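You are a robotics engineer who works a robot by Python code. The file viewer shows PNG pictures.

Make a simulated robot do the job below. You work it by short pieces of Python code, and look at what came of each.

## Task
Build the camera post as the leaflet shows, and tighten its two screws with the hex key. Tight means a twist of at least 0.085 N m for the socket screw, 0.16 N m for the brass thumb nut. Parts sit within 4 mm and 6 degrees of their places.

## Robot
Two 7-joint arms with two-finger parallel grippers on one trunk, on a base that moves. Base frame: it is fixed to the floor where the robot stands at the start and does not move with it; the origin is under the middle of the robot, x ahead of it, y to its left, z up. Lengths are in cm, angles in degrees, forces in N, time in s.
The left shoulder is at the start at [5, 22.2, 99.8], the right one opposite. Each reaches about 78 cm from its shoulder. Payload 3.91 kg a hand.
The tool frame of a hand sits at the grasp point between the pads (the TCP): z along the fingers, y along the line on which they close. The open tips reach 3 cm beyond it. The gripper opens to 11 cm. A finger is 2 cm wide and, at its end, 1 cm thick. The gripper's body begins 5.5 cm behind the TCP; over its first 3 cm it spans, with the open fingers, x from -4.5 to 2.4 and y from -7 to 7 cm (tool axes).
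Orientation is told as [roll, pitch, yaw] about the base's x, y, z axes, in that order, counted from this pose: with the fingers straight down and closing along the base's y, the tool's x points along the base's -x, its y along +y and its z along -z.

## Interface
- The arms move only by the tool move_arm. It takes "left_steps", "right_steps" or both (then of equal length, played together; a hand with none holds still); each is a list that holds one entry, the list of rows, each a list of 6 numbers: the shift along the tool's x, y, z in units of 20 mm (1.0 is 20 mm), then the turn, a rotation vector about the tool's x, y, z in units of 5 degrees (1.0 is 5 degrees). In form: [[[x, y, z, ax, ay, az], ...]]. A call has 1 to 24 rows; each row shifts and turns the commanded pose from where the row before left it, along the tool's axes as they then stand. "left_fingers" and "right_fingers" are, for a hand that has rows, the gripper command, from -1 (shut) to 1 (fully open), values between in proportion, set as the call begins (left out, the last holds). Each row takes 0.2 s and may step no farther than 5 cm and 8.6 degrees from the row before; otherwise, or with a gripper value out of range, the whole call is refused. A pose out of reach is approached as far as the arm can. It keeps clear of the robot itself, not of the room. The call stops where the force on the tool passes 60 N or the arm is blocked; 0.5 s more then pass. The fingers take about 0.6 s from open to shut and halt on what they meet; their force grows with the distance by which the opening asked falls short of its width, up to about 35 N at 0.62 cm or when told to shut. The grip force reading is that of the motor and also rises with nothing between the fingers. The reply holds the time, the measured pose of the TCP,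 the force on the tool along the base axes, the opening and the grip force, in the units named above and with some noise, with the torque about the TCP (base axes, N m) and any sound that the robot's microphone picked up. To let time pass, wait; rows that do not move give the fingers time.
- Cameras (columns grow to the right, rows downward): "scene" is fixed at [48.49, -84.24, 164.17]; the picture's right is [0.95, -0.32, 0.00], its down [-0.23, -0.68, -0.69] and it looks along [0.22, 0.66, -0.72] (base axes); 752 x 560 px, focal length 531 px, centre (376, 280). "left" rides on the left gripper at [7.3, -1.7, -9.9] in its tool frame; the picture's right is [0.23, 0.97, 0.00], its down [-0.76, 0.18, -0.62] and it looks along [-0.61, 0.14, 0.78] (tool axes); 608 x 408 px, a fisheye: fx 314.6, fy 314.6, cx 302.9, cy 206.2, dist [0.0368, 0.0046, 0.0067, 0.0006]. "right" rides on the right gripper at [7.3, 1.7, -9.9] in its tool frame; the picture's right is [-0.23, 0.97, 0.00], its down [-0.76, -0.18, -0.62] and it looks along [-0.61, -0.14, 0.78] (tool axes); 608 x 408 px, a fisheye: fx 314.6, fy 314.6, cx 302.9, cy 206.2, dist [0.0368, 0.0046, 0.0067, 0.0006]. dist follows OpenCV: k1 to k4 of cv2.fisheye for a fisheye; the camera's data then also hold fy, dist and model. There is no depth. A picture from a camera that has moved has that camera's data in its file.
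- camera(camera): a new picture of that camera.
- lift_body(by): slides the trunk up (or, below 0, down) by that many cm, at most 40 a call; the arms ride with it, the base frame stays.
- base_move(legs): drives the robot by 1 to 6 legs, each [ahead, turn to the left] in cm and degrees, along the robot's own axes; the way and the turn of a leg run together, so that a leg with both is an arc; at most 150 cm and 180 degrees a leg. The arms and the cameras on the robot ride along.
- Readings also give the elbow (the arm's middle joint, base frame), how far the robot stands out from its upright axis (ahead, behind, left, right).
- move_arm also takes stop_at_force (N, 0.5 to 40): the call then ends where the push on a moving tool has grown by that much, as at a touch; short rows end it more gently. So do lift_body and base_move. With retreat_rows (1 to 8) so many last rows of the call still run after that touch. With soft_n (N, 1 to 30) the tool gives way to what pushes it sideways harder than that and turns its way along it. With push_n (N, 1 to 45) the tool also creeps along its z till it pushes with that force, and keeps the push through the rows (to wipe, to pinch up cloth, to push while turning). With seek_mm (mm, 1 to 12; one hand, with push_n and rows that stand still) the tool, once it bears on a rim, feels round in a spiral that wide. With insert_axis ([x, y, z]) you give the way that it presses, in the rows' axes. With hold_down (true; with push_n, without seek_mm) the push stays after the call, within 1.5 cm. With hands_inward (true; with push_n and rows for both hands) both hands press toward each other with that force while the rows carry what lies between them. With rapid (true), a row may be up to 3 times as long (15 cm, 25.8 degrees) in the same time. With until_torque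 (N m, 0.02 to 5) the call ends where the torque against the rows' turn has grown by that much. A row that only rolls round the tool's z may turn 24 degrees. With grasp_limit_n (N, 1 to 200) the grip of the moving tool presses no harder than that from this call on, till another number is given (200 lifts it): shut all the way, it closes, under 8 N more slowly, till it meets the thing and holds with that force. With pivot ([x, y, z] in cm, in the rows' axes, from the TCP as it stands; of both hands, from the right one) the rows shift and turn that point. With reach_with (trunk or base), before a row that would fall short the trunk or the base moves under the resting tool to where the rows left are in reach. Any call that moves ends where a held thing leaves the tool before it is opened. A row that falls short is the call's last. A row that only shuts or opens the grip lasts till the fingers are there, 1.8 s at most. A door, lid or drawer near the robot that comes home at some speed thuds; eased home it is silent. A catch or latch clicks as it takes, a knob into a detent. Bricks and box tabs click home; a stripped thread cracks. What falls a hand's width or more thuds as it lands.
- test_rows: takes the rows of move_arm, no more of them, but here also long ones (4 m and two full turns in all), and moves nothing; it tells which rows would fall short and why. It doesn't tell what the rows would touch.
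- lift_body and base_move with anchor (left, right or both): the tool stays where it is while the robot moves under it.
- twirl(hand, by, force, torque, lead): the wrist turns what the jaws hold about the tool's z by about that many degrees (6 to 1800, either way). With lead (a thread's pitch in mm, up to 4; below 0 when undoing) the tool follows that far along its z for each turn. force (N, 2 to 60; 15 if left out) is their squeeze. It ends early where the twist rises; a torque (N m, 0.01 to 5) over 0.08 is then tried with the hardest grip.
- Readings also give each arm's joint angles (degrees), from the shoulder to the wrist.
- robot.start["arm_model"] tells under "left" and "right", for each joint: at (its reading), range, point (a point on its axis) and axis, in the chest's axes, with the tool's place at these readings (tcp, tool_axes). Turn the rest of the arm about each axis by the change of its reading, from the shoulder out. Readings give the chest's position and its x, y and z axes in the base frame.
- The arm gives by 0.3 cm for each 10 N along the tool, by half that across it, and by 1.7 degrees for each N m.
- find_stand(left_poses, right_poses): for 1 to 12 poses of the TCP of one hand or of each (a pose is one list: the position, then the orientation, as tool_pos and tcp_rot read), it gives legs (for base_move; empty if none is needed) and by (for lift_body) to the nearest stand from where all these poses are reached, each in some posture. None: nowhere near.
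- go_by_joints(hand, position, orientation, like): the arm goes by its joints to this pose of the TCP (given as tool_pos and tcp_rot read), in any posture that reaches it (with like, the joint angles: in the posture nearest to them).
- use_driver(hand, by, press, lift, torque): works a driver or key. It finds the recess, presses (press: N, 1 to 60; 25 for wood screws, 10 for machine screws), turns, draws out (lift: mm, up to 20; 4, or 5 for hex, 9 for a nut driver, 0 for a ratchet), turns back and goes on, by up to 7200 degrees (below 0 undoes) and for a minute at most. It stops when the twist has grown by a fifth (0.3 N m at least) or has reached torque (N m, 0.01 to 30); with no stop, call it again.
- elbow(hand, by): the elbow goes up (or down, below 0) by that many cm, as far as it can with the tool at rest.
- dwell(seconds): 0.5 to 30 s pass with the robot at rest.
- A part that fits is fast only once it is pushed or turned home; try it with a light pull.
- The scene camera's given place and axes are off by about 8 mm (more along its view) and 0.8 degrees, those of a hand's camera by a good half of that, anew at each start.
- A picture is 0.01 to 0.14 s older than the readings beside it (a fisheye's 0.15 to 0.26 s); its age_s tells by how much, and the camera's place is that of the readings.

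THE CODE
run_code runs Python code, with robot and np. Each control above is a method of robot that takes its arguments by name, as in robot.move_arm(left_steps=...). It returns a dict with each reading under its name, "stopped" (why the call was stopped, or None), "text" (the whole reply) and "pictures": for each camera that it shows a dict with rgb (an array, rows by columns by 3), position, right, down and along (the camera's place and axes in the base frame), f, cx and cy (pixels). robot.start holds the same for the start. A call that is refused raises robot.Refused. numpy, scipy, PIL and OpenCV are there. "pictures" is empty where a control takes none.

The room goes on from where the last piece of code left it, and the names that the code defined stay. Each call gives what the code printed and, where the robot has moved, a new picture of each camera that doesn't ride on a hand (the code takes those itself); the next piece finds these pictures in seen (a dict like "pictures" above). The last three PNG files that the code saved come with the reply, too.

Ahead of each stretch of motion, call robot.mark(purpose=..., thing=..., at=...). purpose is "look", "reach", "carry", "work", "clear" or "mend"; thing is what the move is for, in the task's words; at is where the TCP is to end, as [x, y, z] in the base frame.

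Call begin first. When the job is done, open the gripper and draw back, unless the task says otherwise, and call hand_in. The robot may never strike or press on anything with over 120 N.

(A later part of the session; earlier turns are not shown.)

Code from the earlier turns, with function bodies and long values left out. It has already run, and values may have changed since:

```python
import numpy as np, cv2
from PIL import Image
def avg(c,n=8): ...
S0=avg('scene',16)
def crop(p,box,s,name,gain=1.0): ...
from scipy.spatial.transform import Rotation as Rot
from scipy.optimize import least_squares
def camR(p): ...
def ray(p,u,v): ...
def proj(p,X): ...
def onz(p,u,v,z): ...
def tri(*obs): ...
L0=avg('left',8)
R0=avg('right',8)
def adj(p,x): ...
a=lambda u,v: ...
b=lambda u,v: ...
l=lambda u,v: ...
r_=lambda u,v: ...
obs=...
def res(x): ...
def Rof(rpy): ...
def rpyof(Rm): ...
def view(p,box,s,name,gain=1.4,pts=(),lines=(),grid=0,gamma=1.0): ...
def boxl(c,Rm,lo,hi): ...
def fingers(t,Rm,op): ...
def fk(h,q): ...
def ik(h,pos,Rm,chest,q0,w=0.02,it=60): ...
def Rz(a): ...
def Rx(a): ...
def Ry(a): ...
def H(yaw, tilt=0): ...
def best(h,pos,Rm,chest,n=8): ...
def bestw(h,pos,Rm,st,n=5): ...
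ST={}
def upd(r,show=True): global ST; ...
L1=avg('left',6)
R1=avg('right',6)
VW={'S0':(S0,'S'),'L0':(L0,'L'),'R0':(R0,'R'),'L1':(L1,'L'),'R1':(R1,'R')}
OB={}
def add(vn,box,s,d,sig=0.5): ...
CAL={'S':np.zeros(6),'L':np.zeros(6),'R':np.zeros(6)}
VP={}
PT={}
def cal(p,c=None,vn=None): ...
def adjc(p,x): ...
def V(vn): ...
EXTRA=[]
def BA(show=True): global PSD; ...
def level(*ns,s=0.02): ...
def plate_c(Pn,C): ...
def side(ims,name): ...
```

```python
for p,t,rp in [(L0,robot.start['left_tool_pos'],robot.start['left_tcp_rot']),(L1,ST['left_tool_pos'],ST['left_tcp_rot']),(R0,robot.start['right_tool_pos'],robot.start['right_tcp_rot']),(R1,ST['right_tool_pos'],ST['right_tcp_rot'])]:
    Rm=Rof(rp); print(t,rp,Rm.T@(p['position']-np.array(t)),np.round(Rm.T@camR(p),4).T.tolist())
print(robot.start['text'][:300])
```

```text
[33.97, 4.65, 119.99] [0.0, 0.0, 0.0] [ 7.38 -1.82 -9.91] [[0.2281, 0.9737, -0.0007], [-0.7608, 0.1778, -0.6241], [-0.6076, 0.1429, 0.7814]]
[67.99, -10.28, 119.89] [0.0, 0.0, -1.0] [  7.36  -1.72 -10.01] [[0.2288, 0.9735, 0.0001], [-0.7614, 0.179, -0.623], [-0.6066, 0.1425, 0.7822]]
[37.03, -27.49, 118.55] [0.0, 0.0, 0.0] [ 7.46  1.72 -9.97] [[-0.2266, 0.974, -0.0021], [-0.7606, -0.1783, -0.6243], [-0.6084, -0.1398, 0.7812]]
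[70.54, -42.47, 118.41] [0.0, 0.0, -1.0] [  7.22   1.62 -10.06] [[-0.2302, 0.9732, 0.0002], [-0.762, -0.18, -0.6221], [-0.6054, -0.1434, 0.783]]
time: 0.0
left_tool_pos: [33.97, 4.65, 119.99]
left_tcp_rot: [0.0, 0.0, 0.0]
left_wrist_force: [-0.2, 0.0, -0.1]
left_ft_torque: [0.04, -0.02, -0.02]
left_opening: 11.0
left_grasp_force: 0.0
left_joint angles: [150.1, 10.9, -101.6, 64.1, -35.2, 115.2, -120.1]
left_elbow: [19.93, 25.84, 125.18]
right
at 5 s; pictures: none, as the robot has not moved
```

```python
def blob(p,uv,r=5,dark=True):
    g=p.get('f32',p['rgb']).astype(float).mean(2)
    u,v=uv
    for _ in range(3):
        u0,v0=int(round(u)),int(round(v)); w=g[v0-r:v0+r+1,u0-r:u0+r+1]
        yy,xx=np.mgrid[v0-r:v0+r+1,u0-r:u0+r+1]; rr=np.hypot(xx-u,yy-v)
        bg=np.median(w[(rr>r-1.5)&(rr<=r+.5)])
        d=(bg-w) if dark else (w-bg)
        d=np.clip(d-0.3*d[rr<r-1].max(),0,None)*(rr<r-.5)
        u,v=(d*xx).sum()/d.sum(),(d*yy).sum()/d.sum()
    return u,v
for i in range(4):
    r=robot.dwell(seconds=0.5); p=robot.camera(camera='left')['pictures']['left']
    uv=blob(p,(430.8,122.2))
    print(r['left_tool_pos'],r['left_tcp_rot'],p['position'],p['along'].tolist(),np.round(uv,2),onz(p,*uv,87.4),r['left_wrist_force'],r['chest position'])
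upd(r,False)
```

```text
[68.03, -10.24, 119.88] [0.0, 0.0, -0.9] [ 60.65 -11.84 129.89] [0.6088, 0.1321, -0.7823] [431.16 122.44] [73.77 10.85 87.4 ] [0.5, 0.1, 0.1] [34.12, -14.22, 99.88]
[68.03, -10.24, 119.88] [0.0, 0.0, -0.9] [ 60.65 -11.84 129.89] [0.6088, 0.1321, -0.7823] [431.14 122.48] [73.78 10.85 87.4 ] [-0.2, 0.0, 0.1] [34.12, -14.22, 99.88]
[68.03, -10.24, 119.88] [0.0, 0.0, -0.9] [ 60.65 -11.83 129.89] [0.6088, 0.1321, -0.7823] [431.15 122.47] [73.77 10.86 87.4 ] [0.1, 0.0, -1.4] [34.12, -14.22, 99.88]
[68.03, -10.24, 119.88] [0.0, 0.0, -0.9] [ 60.65 -11.83 129.9 ] [0.6088, 0.1321, -0.7823] [431.15 122.48] [73.78 10.87 87.4 ] [-0.6, 0.2, -0.6] [34.12, -14.22, 99.88]
at 7 s; pictures: scene
```

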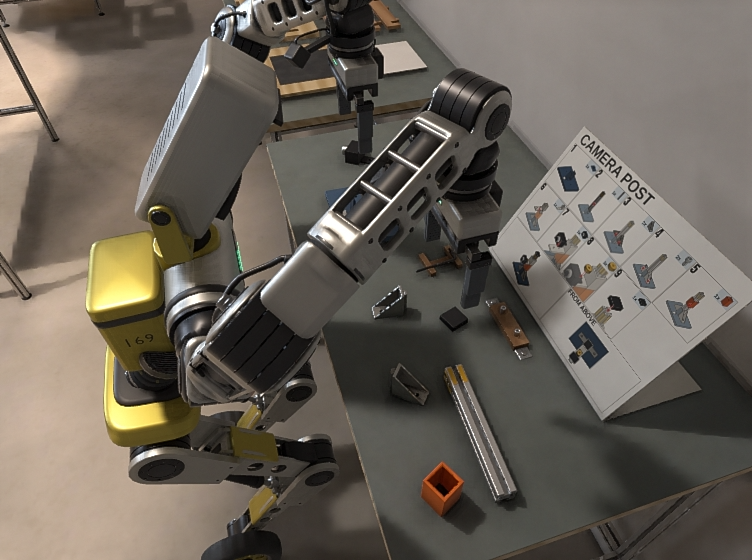

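```python
def orth(M):
    U,_,Vt=np.linalg.svd(M); return U@Vt
MR={'L':orth(np.array([[0.2284,0.9736,0],[-0.7612,0.1786,-0.6234],[-0.6070,0.1424,0.7818]]).T),
    'R':orth(np.array([[-0.2284,0.9736,0],[-0.7612,-0.1786,-0.6234],[-0.6070,-0.1424,0.7818]]).T)}
MP={'L':np.array([7.34,-1.72,-9.94]),'R':np.array([7.34,1.72,-9.94])}
def toolcam(c,x=None):
    p={k:L0[k] for k in('f','fy','cx','cy','dist','model')}; p['position']=MP[c]; p['right'],p['down'],p['along']=MR[c].T
    return adjc(p,CAL[c] if x is None else x)
def toolof(p,c):
    Rm=orth(camR(p)@MR[c].T); return np.array(p['position'])-Rm@MP[c],Rm
FO=[('L',(1,-5.5,3),(190.6,133.2)),('L',(-1,-5.5,3),(188.9,168.8)),('L',(1,5.5,3),(415.2,180.4)),('L',(-1,5.5,3),(400.5,209.8)),
    ('R',(1,-5.5,3),(183.4,170.5)),('R',(-1,-5.5,3),(198.8,200.2)),('R',(1,5.5,3),(413.8,123.1)),('R',(-1,5.5,3),(415.6,161.2))]
def fing_c(Pn,C):
    cs={c:toolcam(c,C[c]) for c in 'LR'}
    return np.concatenate([(proj(cs[c],X)-uv)/1.0 for c,X,uv in FO])
for n in ['camT1','camT2','camT3','camT4','chF1','chF2','chB2']: OB[n].pop('S0',None)
for n in ['b1tL','b1tR']: OB.pop(n); PT.pop(n)
for n in ['camT1','camT2','camT3','camT4','chF1','chF2','chB2']: PT.pop(n)
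EXTRA[:]=[level('tip','hR','hL','cFR','cFL','cBR','cBL'),plate_c,level('capA','capB','capC','capD'),level('p1','p2'),level('s1','s2'),level('b1h','b2h'),level('key','keyS','keyB',s=.05),fing_c]
BA(); print(fing_c(None,CAL).reshape(-1,2))
for n in PT: print(n,PT[n],PSD[n])
view(V('R1'),(130,10,340,135),6.5,'a.png',1.8,grid=10)
```

```text
cost 30.0 n 129
S [-0.53  0.05  0.31 -1.36 -0.91  0.38] [0.48 0.47 0.35 0.26 0.27 0.24]
L [ 0.06 -0.56 -0.04  0.2  -0.3  -0.25] [0.06 0.06 0.07 0.2  0.18 0.13]
R [ 0.2  -0.15  0.36  0.25  0.2  -0.05] [0.06 0.06 0.07 0.18 0.17 0.14]
S0 0.34 []
L0 0.27 []
R0 0.42 []
L1 0.35 []
R1 0.26 []
[[-0.1  -0.34]
 [ 0.27  0.49]
 [ 0.52 -0.58]
 [-0.52  0.43]
 [ 0.01 -0.03]
 [ 0.73  1.88]
 [-0.24 -0.68]
 [-0.43 -0.71]]
nut [69.49 -9.18 86.03] [0.12 0.12 0.17]
tip [67.14  5.54 86.25] [0.15 0.15 0.17]
hR [72.66 -0.3  86.24] [0.13 0.12 0.17]
hL [73.35 10.71 86.24] [0.14 0.15 0.17]
cFR [65.94 -3.8  86.24] [0.13 0.12 0.17]
cFL [67.12 15.02 86.24] [0.15 0.16 0.17]
cBR [78.87 -4.61 86.24] [0.13 0.12 0.17]
cBL [80.06 14.21 86.24] [0.15 0.16 0.17]
key [ 77.88 -16.11  85.98] [0.13 0.12 0.18]
b1h [ 68.12 -22.77  85.21] [0.12 0.12 0.17]
camh [81.38 25.   85.05] [0.22 0.25 0.29]
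keyS [ 86.87 -12.11  85.98] [0.18 0.18 0.19]
keyB [ 86.87 -15.23  85.98] [0.18 0.17 0.19]
p1 [ 73.72 -39.92  87.41] [0.12 0.11 0.21]
p2 [ 76.62 -40.15  87.41] [0.13 0.11 0.21]
capA [ 79.12 -31.37  85.56] [0.13 0.12 0.18]
capB [ 78.12 -27.98  85.56] [0.14 0.13 0.18]
capC [ 81.64 -26.79  85.56] [0.14 0.13 0.18]
capD [ 82.75 -30.32  85.56] [0.14 0.12 0.18]
s2 [ 89.17 -36.76  87.05] [0.16 0.12 0.22]
b1fL [ 66.36 -23.83  85.25] [0.16 0.16 0.31]
b1fR [ 66.88 -21.09  84.89] [0.17 0.16 0.32]
b2fL [ 70.04 -41.95  85.01] [0.15 0.14 0.29]
b2fR [ 68.3  -43.89  85.14] [0.15 0.14 0.28]
b2h [ 67.91 -41.87  85.2 ] [0.12 0.11 0.17]
s1 [ 89.25 -31.13  87.05] [0.18 0.14 0.22]
at 7 s; pictures: a.png
```

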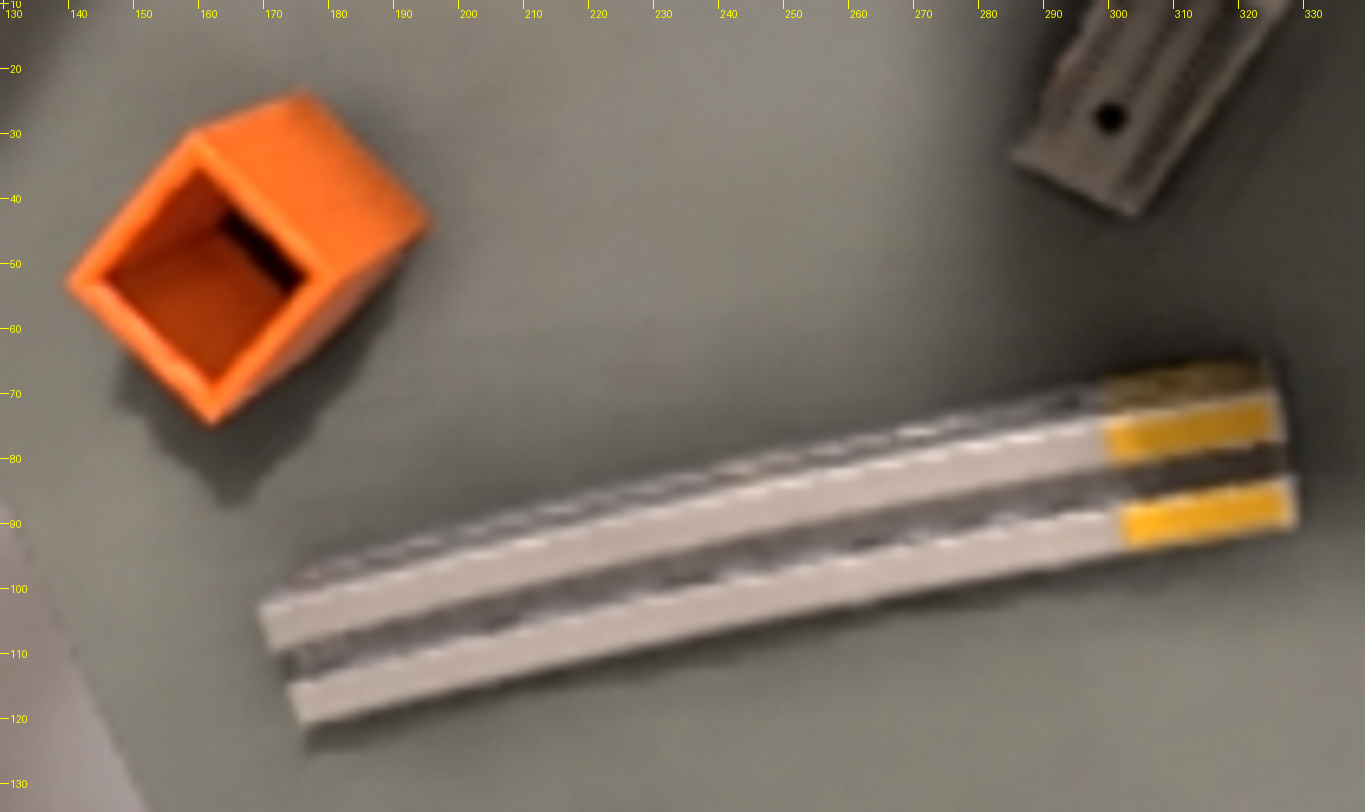

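```python
add('R1',(130,10),6.5,dict(p3=(257,606),p4=(300,725),slA=(194,131),slB=(341,276),slC=(210,428),slD=(65,283),slAb=(305,90,1),slBb=(436,222,1)))
add('S0',(360,270),5,dict(p3=(685,1128,1),p4=(784,1103,1),slA=(314,1055),slB=(412,956),slC=(522,1060),slD=(421,1160),slAb=(306,1135,1)))
EXTRA.append(level('p1','p2','p3','p4'));EXTRA.append(level('slA','slB','slC','slD'))
BA()
for n in ['p1','p2','p3','p4','slA','slB','slC','slD','slAb','hR','hL']: print(n,PT[n],PSD[n])
def plate():
    c=(PT['hR']+PT['hL'])/2; d=(PT['cFL']-PT['cFR'])+(PT['cBL']-PT['cBR'])+(PT['hL']-PT['hR']); yaw=np.degrees(np.arctan2(d[1],d[0]))-90
    return c,yaw
C0,PY=plate(); print(C0,PY,np.linalg.norm(PT['hL']-PT['hR']))
def sock(): 
    Rm=Rz(PY)
    return boxl(C0,Rm,(-2.1,-1.5,0),(-1.55,1.5,5))+boxl(C0,Rm,(1.55,-1.5,0),(2.1,1.5,5))
side([view(V('L1'),(375,70,440,145),10,None,2.6,lines=sock(),grid=10),view(V('S0'),(335,180,385,230),14,None,2.0,lines=sock(),grid=10)],'a.png')
side([view(V('L1'),(375,70,440,145),10,None,2.6,grid=10),view(V('S0'),(335,180,385,230),14,None,2.0,grid=10)],'b.png')
```

```text
cost 31.3 n 144
S [-0.67  0.04  0.29 -1.37 -0.84  0.38] [0.37 0.45 0.33 0.25 0.23 0.23]
L [ 0.06 -0.56 -0.04  0.21 -0.29 -0.25] [0.06 0.06 0.07 0.2  0.18 0.13]
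R [ 0.19 -0.15  0.36  0.25  0.2  -0.06] [0.06 0.05 0.06 0.18 0.16 0.14]
S0 0.32 []
L0 0.28 []
R0 0.43 []
L1 0.35 []
R1 0.23 []
p1 [ 73.71 -39.92  87.41] [0.12 0.1  0.19]
p2 [ 76.61 -40.15  87.41] [0.13 0.11 0.19]
p3 [ 72.09 -61.94  87.41] [0.13 0.15 0.2 ]
p4 [ 75.   -62.2   87.41] [0.14 0.15 0.2 ]
slA [ 62.31 -57.66  90.5 ] [0.12 0.13 0.18]
slB [ 65.95 -55.95  90.51] [0.11 0.12 0.18]
slC [ 67.72 -59.68  90.5 ] [0.12 0.13 0.18]
slD [ 63.98 -61.3   90.51] [0.12 0.14 0.18]
slAb [ 62.3  -57.67  84.53] [0.16 0.16 0.33]
hR [72.65 -0.29 86.24] [0.12 0.12 0.16]
hL [73.34 10.71 86.24] [0.14 0.15 0.16]
[73.    5.21 86.24] -3.609947875237637 11.030251306300794
at 7 s; pictures: a.png, b.png
```

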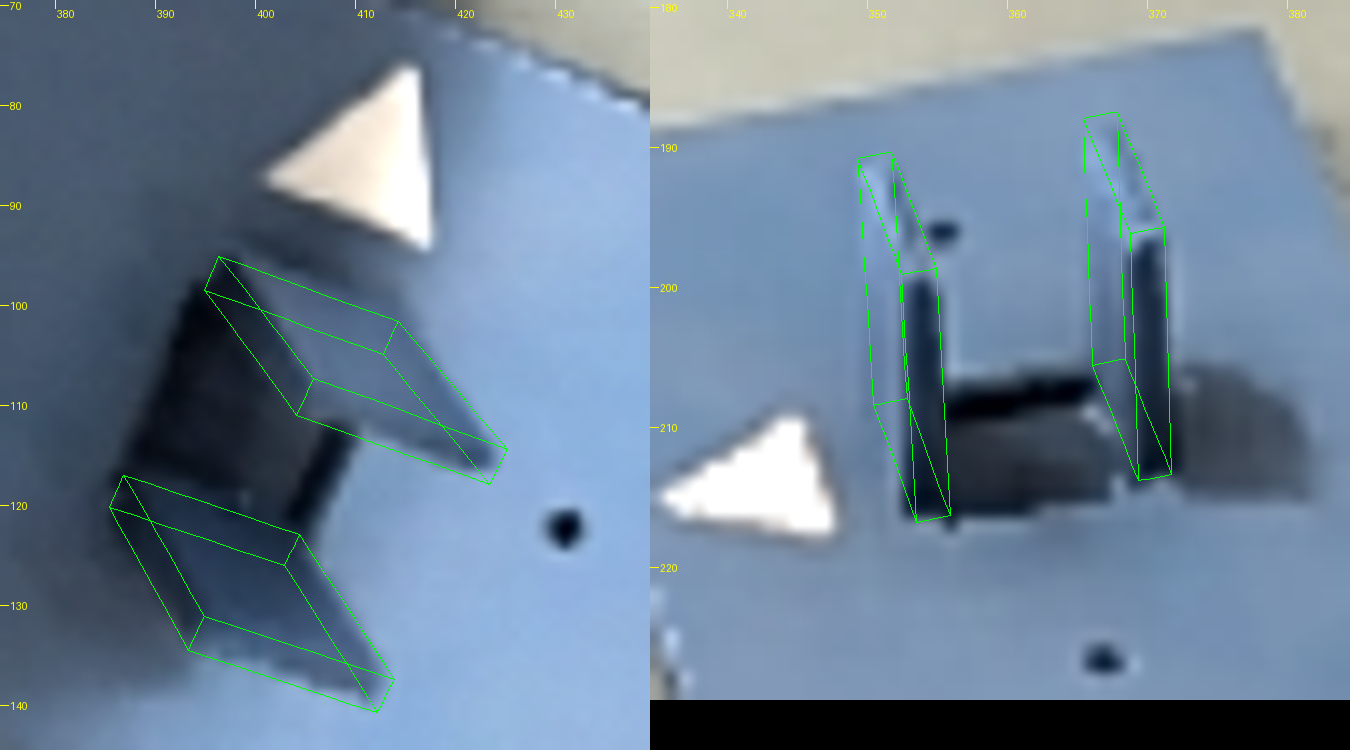

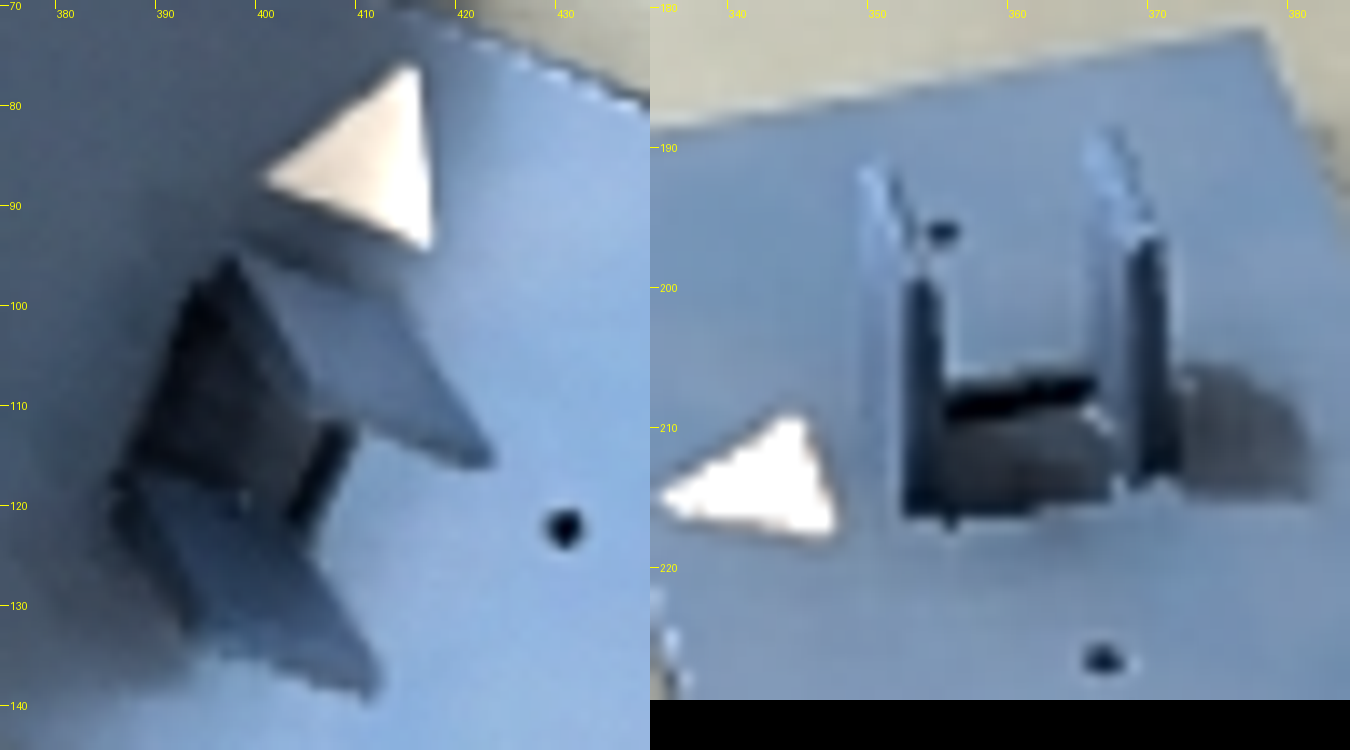

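```python
from scipy.interpolate import CubicSpline, PchipInterpolator
from scipy.spatial.transform import Slerp, RotationSpline
def cur(h): return np.array(ST[h+'_tool_pos'],float),Rof(ST[h+'_tcp_rot'])
def ang(A,B): return np.degrees(Rot.from_matrix(A.T@B).magnitude())
def mkpath(wps,vs=4.0,vr=7.5):
    d=[max(np.linalg.norm(b[0]-a[0])/vs,ang(a[1],b[1])/vr,1e-3) for a,b in zip(wps[:-1],wps[1:])]
    t=np.r_[0,np.cumsum(d)]
    Pp=PchipInterpolator(t,np.array([w[0] for w in wps]))
    Sl=Slerp(t,Rot.from_matrix(np.array([w[1] for w in wps])))
    tt=np.linspace(0,t[-1],400); pp=Pp(tt); rr=Sl(tt)
    ds=np.maximum(np.linalg.norm(np.diff(pp,axis=0),axis=1)/vs,np.degrees((rr[:-1].inv()*rr[1:]).magnitude())/vr)+1e-9
    s=np.r_[0,np.cumsum(ds)]
    def f(u):
        x=np.clip(np.interp(u*s[-1],s,tt),0,t[-1]); return Pp(x),Sl(x).as_matrix()
    return f,s[-1]
def ease(n):
    w=np.ones(n)
    if n>=4: w[0]=.6;w[-1]=.45
    if n>=8: w[-2]=.8
    return np.cumsum(w)/w.sum()
def torows(p0,R0_,poses):
    rows=[];p,Rm=p0,R0_
    for q,Q in poses:
        rows.append([float(x) for x in np.r_[Rm.T@(q-p)/2,Rot.from_matrix(Rm.T@Q).as_rotvec(degrees=True)/5]]); p,Rm=q,Q
    return rows
def plan(left=None,right=None,n=None,vs=4.0,vr=7.5,start=None):
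    fs={};N=1
    for h,w in(('left',left),('right',right)):
        if w is None: continue
        s0=(start or {}).get(h) or cur(h)
        f,L=mkpath([s0]+[(np.array(p,float),Rm) for p,Rm in w],vs,vr); fs[h]=(f,s0)
        N=max(N,int(np.ceil(L+(1.2 if L>2.5 else 0))))
    N=max(N,n or 0)
    return {h:torows(*s0,[f(u) for u in ease(N)]) for h,(f,s0) in fs.items()}
def test(rows):
    # merges rows so that at most 24 go to test_rows
    out={}
    for h,rw in rows.items():
        k=int(np.ceil(len(rw)/24)); p,Rm=np.zeros(3),np.eye(3);ps=[]
        for r in rw:
            p=p+Rm@np.array(r[:3])*2;Rm=Rm@Rot.from_rotvec(np.array(r[3:])*5,degrees=True).as_matrix();ps.append((p,Rm))
        ps=ps[::-1][::k][::-1]
        out[h+'_steps']=[torows(np.zeros(3),np.eye(3),ps)]
    r=robot.test_rows(**out); print({h:len(v) for h,v in rows.items()},r['text']); return r
def brief(r,hs=('left','right')):
    print('t',r['time'],'stopped:',r['stopped'])
    for h in hs: print(' ',h,r[h+'_tool_pos'],r[h+'_tcp_rot'],'F',r[h+'_wrist_force'],'T',r[h+'_ft_torque'],'op',r[h+'_opening'],'gf',r[h+'_grasp_force'],'\n    q',r[h+'_joint angles'],'elb',r[h+'_elbow'])
    known=('time','left_','right_','trunk travel','robot x','stands out','chest ')
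    for ln in r['text'].split('\n'):
        if not ln.startswith(known): print('  >',ln)
def fing(op): return float(np.clip(op/5.5-1,-1,1))
def run(rows,lf=None,rf=None,quiet=False,**kw):
    N=len(next(iter(rows.values()))); k=int(np.ceil(N/24)); m=int(np.ceil(N/k))
    for i in range(0,N,m):
        a_={h+'_steps':[rw[i:i+m]] for h,rw in rows.items()}
        if lf is not None and 'left' in rows: a_['left_fingers']=fing(lf)
        if rf is not None and 'right' in rows: a_['right_fingers']=fing(rf)
        r=upd(robot.move_arm(**a_,**kw),False)
        if r['stopped']: break
    if not quiet: brief(r,list(rows))
    return r
def mark(p,t,at): robot.mark(purpose=p,thing=t,at=[round(float(x),1) for x in at])
mark('reach','post',[74.4,-50.3,88])
r=upd(robot.lift_body(by=13,anchor='both'),False);brief(r);print(r['chest position'],r['stands out'])
```

```text
t 9.1 stopped: None
  left [67.98, -10.33, 119.87] [0.0, 0.0, -0.9] F [1.4, 0.1, -0.5] T [0.0, 0.0, 0.02] op 11.0 gf 0.1 
    q [144.3, 20.3, -105.4, 94.5, -39.7, 93.3, -111.5] elb [56.73, 15.87, 136.08]
  right [70.8, -42.27, 118.43] [0.0, 0.0, -1.0] F [0.0, 0.2, -0.3] T [0.02, -0.01, -0.01] op 11.0 gf 0.2 
    q [-16.9, 134.5, 40.1, 99.8, -45.5, 95.8, -145.3] elb [46.05, -56.85, 133.25]
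[34.12, -14.32, 112.69] [41.8, 29.3, 37.1, 50.0]
at 9 s; pictures: scene
```

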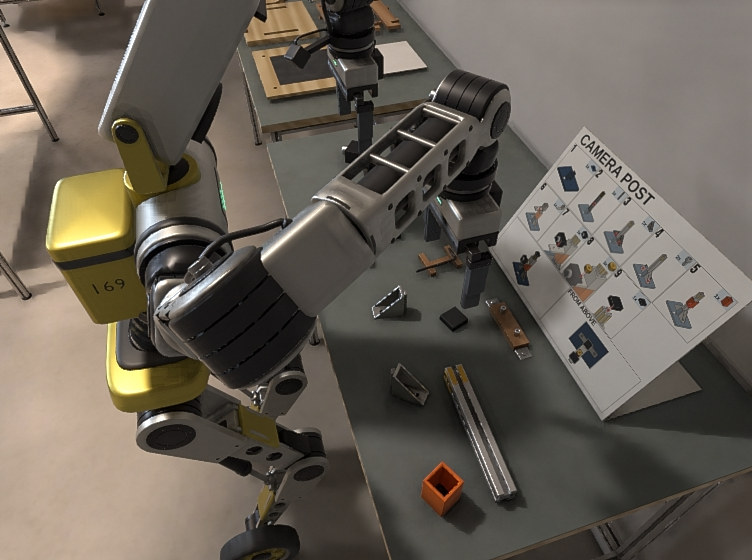

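```python
pc=np.mean([PT[n] for n in('p1','p2','p3','p4')],0); pd=(PT['p1']+PT['p2']-PT['p3']-PT['p4']); pyaw=np.degrees(np.arctan2(pd[1],pd[0]))-90
print(pc,pyaw)
TP=32
Rg=H(pyaw-90,TP); G=np.r_[pc[:2]+0.9*Rz(pyaw)[:2,1],87.9]
pre=G-5*Rg[:,2]+[0,0,1]
Ro=H(125,-62); camo=C0+Rz(125)@[16.5,0,0]+[0,0,20.5]; Lo=camo-Ro@MP['L']; print(Lo,pre)
rows=plan(left=[(Lo+[0,-3,10],H(100,-45)),(Lo,Ro)],right=[(pre,Rg)])
test(rows)
```

```text
[ 74.35 -51.05  87.41] -4.1901214075521125
[65.18 13.37 95.59] [ 74.61 -47.51  93.14]
{'left': 20, 'right': 20} every row is in reach
at 9 s; pictures: scene
```

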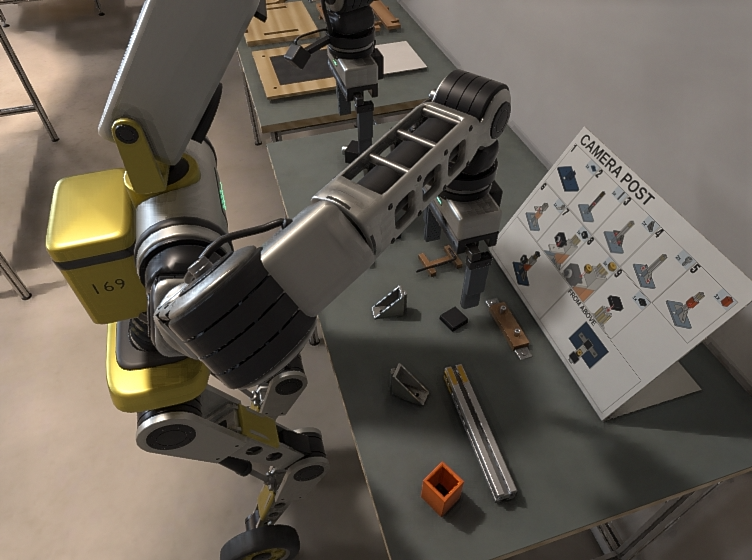

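```python
mark('reach','post',pre)
run(rows,lf=6,rf=6.5)
def snap(c,name,n=5):
    p=avg({'L':'left','R':'right','S':'scene'}[c],n); VW[name]=(p,c); return V(name)
def postl(c,Rm): return boxl(c,Rm,(-1.5,-1.5,-11),(1.5,1.5,11))
RP0=Rz(pyaw)@Rx(-90); PC0=np.r_[pc[:2],85.92]
snap('L','L2');snap('R','R2')
view(V('L2'),(0,0,608,408),2.4,'a.png',1.6,grid=20,lines=sock(),pts=[PT[n] for n in PT]);view(V('R2'),(0,0,608,408),2.4,'b.png',1.4,grid=20,lines=postl(PC0,RP0),pts=[PT[n] for n in PT])
```

```text
t 13.6 stopped: None
  left [65.12, 13.45, 95.5] [0.3, 62.1, 125.2] F [-0.3, 0.1, 0.2] T [-0.06, -0.02, 0.02] op 6.02 gf 0.0 
    q [131.0, 129.7, -133.7, 134.1, -68.8, 55.9, -52.9] elb [27.25, 32.08, 100.07]
  right [74.43, -47.98, 93.14] [0.1, -32.1, -94.1] F [-0.6, 0.6, -0.1] T [0.03, 0.01, 0.03] op 6.5 gf 0.0 
    q [-52.6, 142.1, 32.7, 110.8, -87.8, 80.1, -28.3] elb [58.66, -54.62, 126.12]
  > left joints allow a turn about the tool's z of: [120.0, -340.0]
  > right joints allow a turn about the tool's z of: [200.0, -140.0]
at 14 s; pictures: scene, a.png, b.png
```

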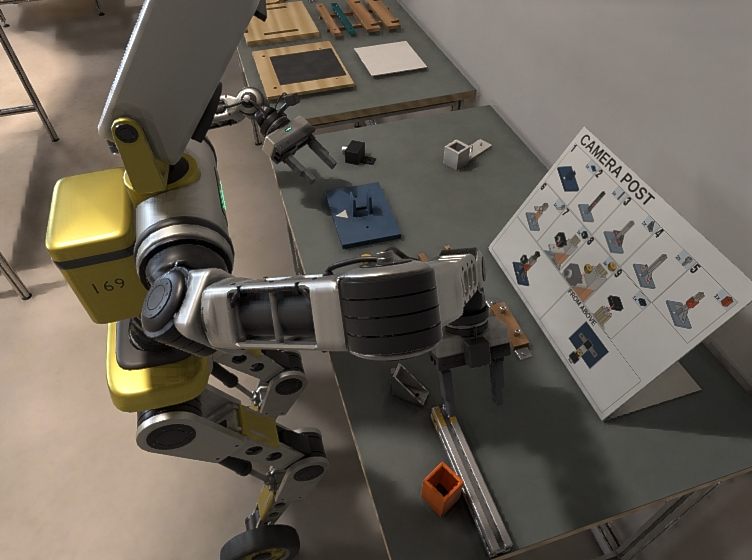

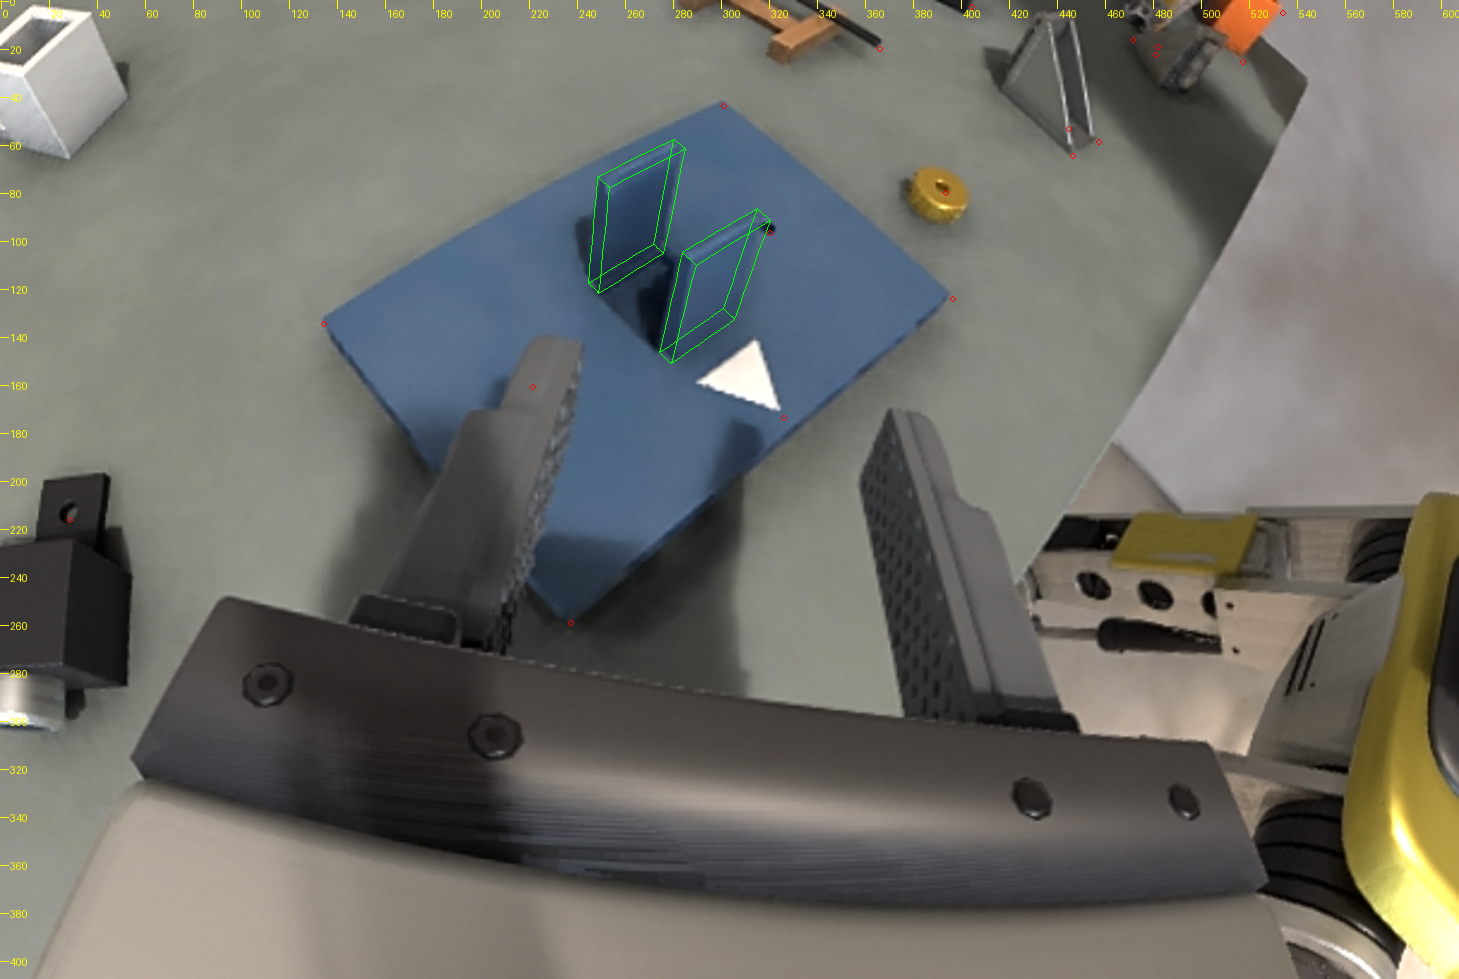

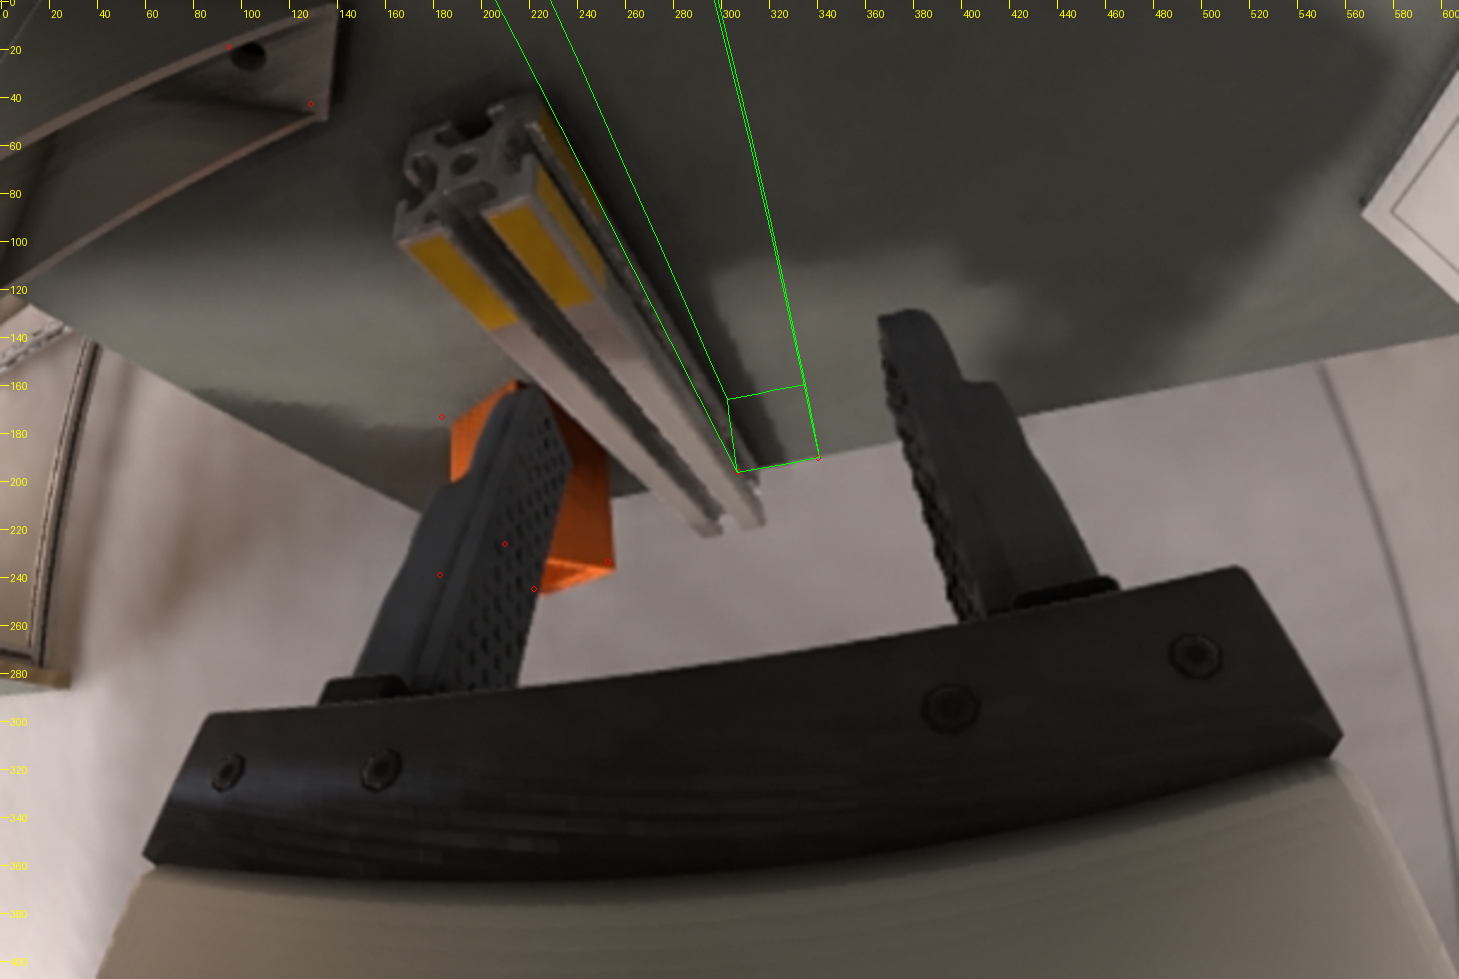

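```python
print(ST['text'])
snap('S','S2',8)
side([view(V('S0'),(370,340,560,560),3.6,None,1.5,grid=20),view(V('S2'),(370,340,560,560),3.6,None,1.5,grid=20)],'a.png')
view(V('R2'),(140,20,340,260),5,'b.png',2.4,grid=10)
```

```text
time: 13.6
left_tool_pos: [65.12, 13.45, 95.5]
left_tcp_rot: [0.3, 62.1, 125.2]
left_wrist_force: [-0.3, 0.1, 0.2]
left_ft_torque: [-0.06, -0.02, 0.02]
left_opening: 6.02
left_grasp_force: 0.0
left_joint angles: [131.0, 129.7, -133.7, 134.1, -68.8, 55.9, -52.9]
left_elbow: [27.25, 32.08, 100.07]
right_tool_pos: [74.43, -47.98, 93.14]
right_tcp_rot: [0.1, -32.1, -94.1]
right_wrist_force: [-0.6, 0.6, -0.1]
right_ft_torque: [0.03, 0.01, 0.03]
right_opening: 6.5
right_grasp_force: 0.0
right_joint angles: [-52.6, 142.1, 32.7, 110.8, -87.8, 80.1, -28.3]
right_elbow: [58.66, -54.62, 126.12]
left joints allow a turn about the tool's z of: [120.0, -340.0]
right joints allow a turn about the tool's z of: [200.0, -140.0]
trunk travel left (down, up): [-37.0, 11.3]
robot x, y, heading: [34.32, -14.05, -1.0]
stands out: [46.8, 29.3, 52.8, 47.0]
chest position: [34.01, -14.32, 112.94]
chest axes: [[0.9999, -0.0169, 0.0], [0.0169, 0.9999, 0.0001], [0.0, -0.0001, 1.0]]
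at 14 s; pictures: a.png, b.png
```

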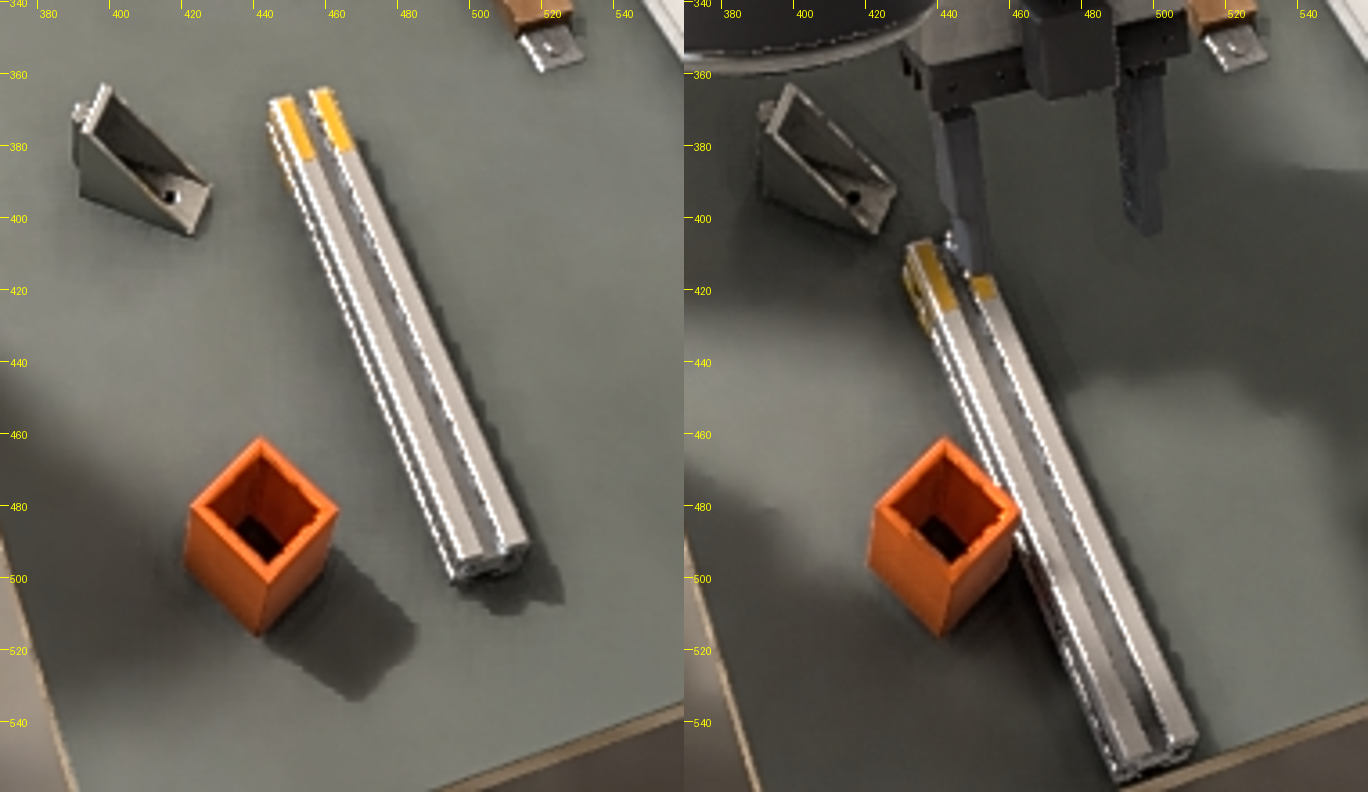

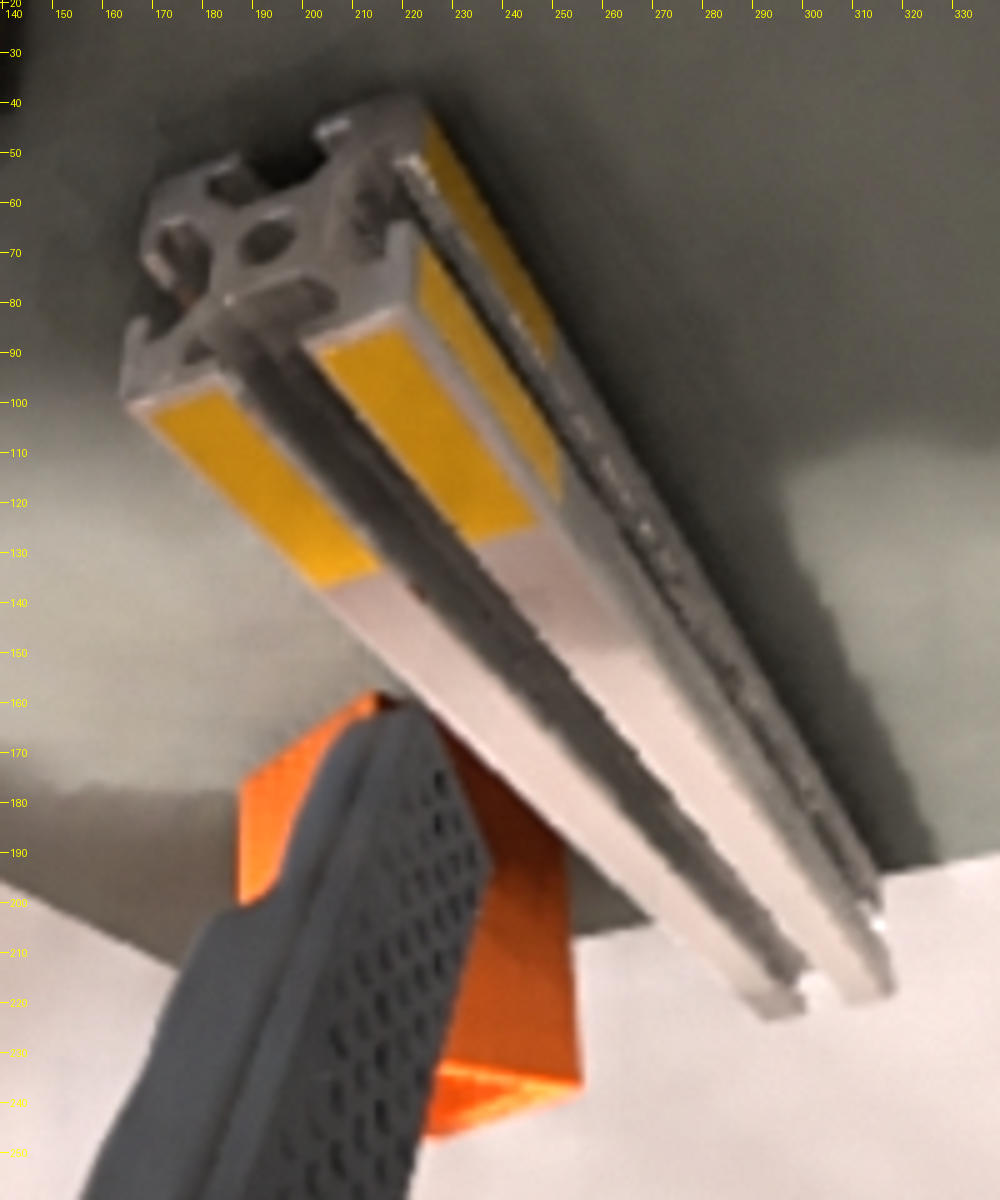

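```python
view(V('L2'),(120,0,470,270),4.2,'a.png',2.0,grid=10)
side([view(V('R2'),(0,0,160,130),5,None,3.0,grid=10),view(V('R2'),(350,115,420,195),8,None,3.0,grid=10)],'b.png')
side([view(V('L2'),(0,0,70,80),8,None,1.3,grid=10),view(V('L2'),(0,190,70,310),7,None,3.0,grid=10)],'c.png')
```

```text
at 14 s; pictures: a.png, b.png, c.png
```

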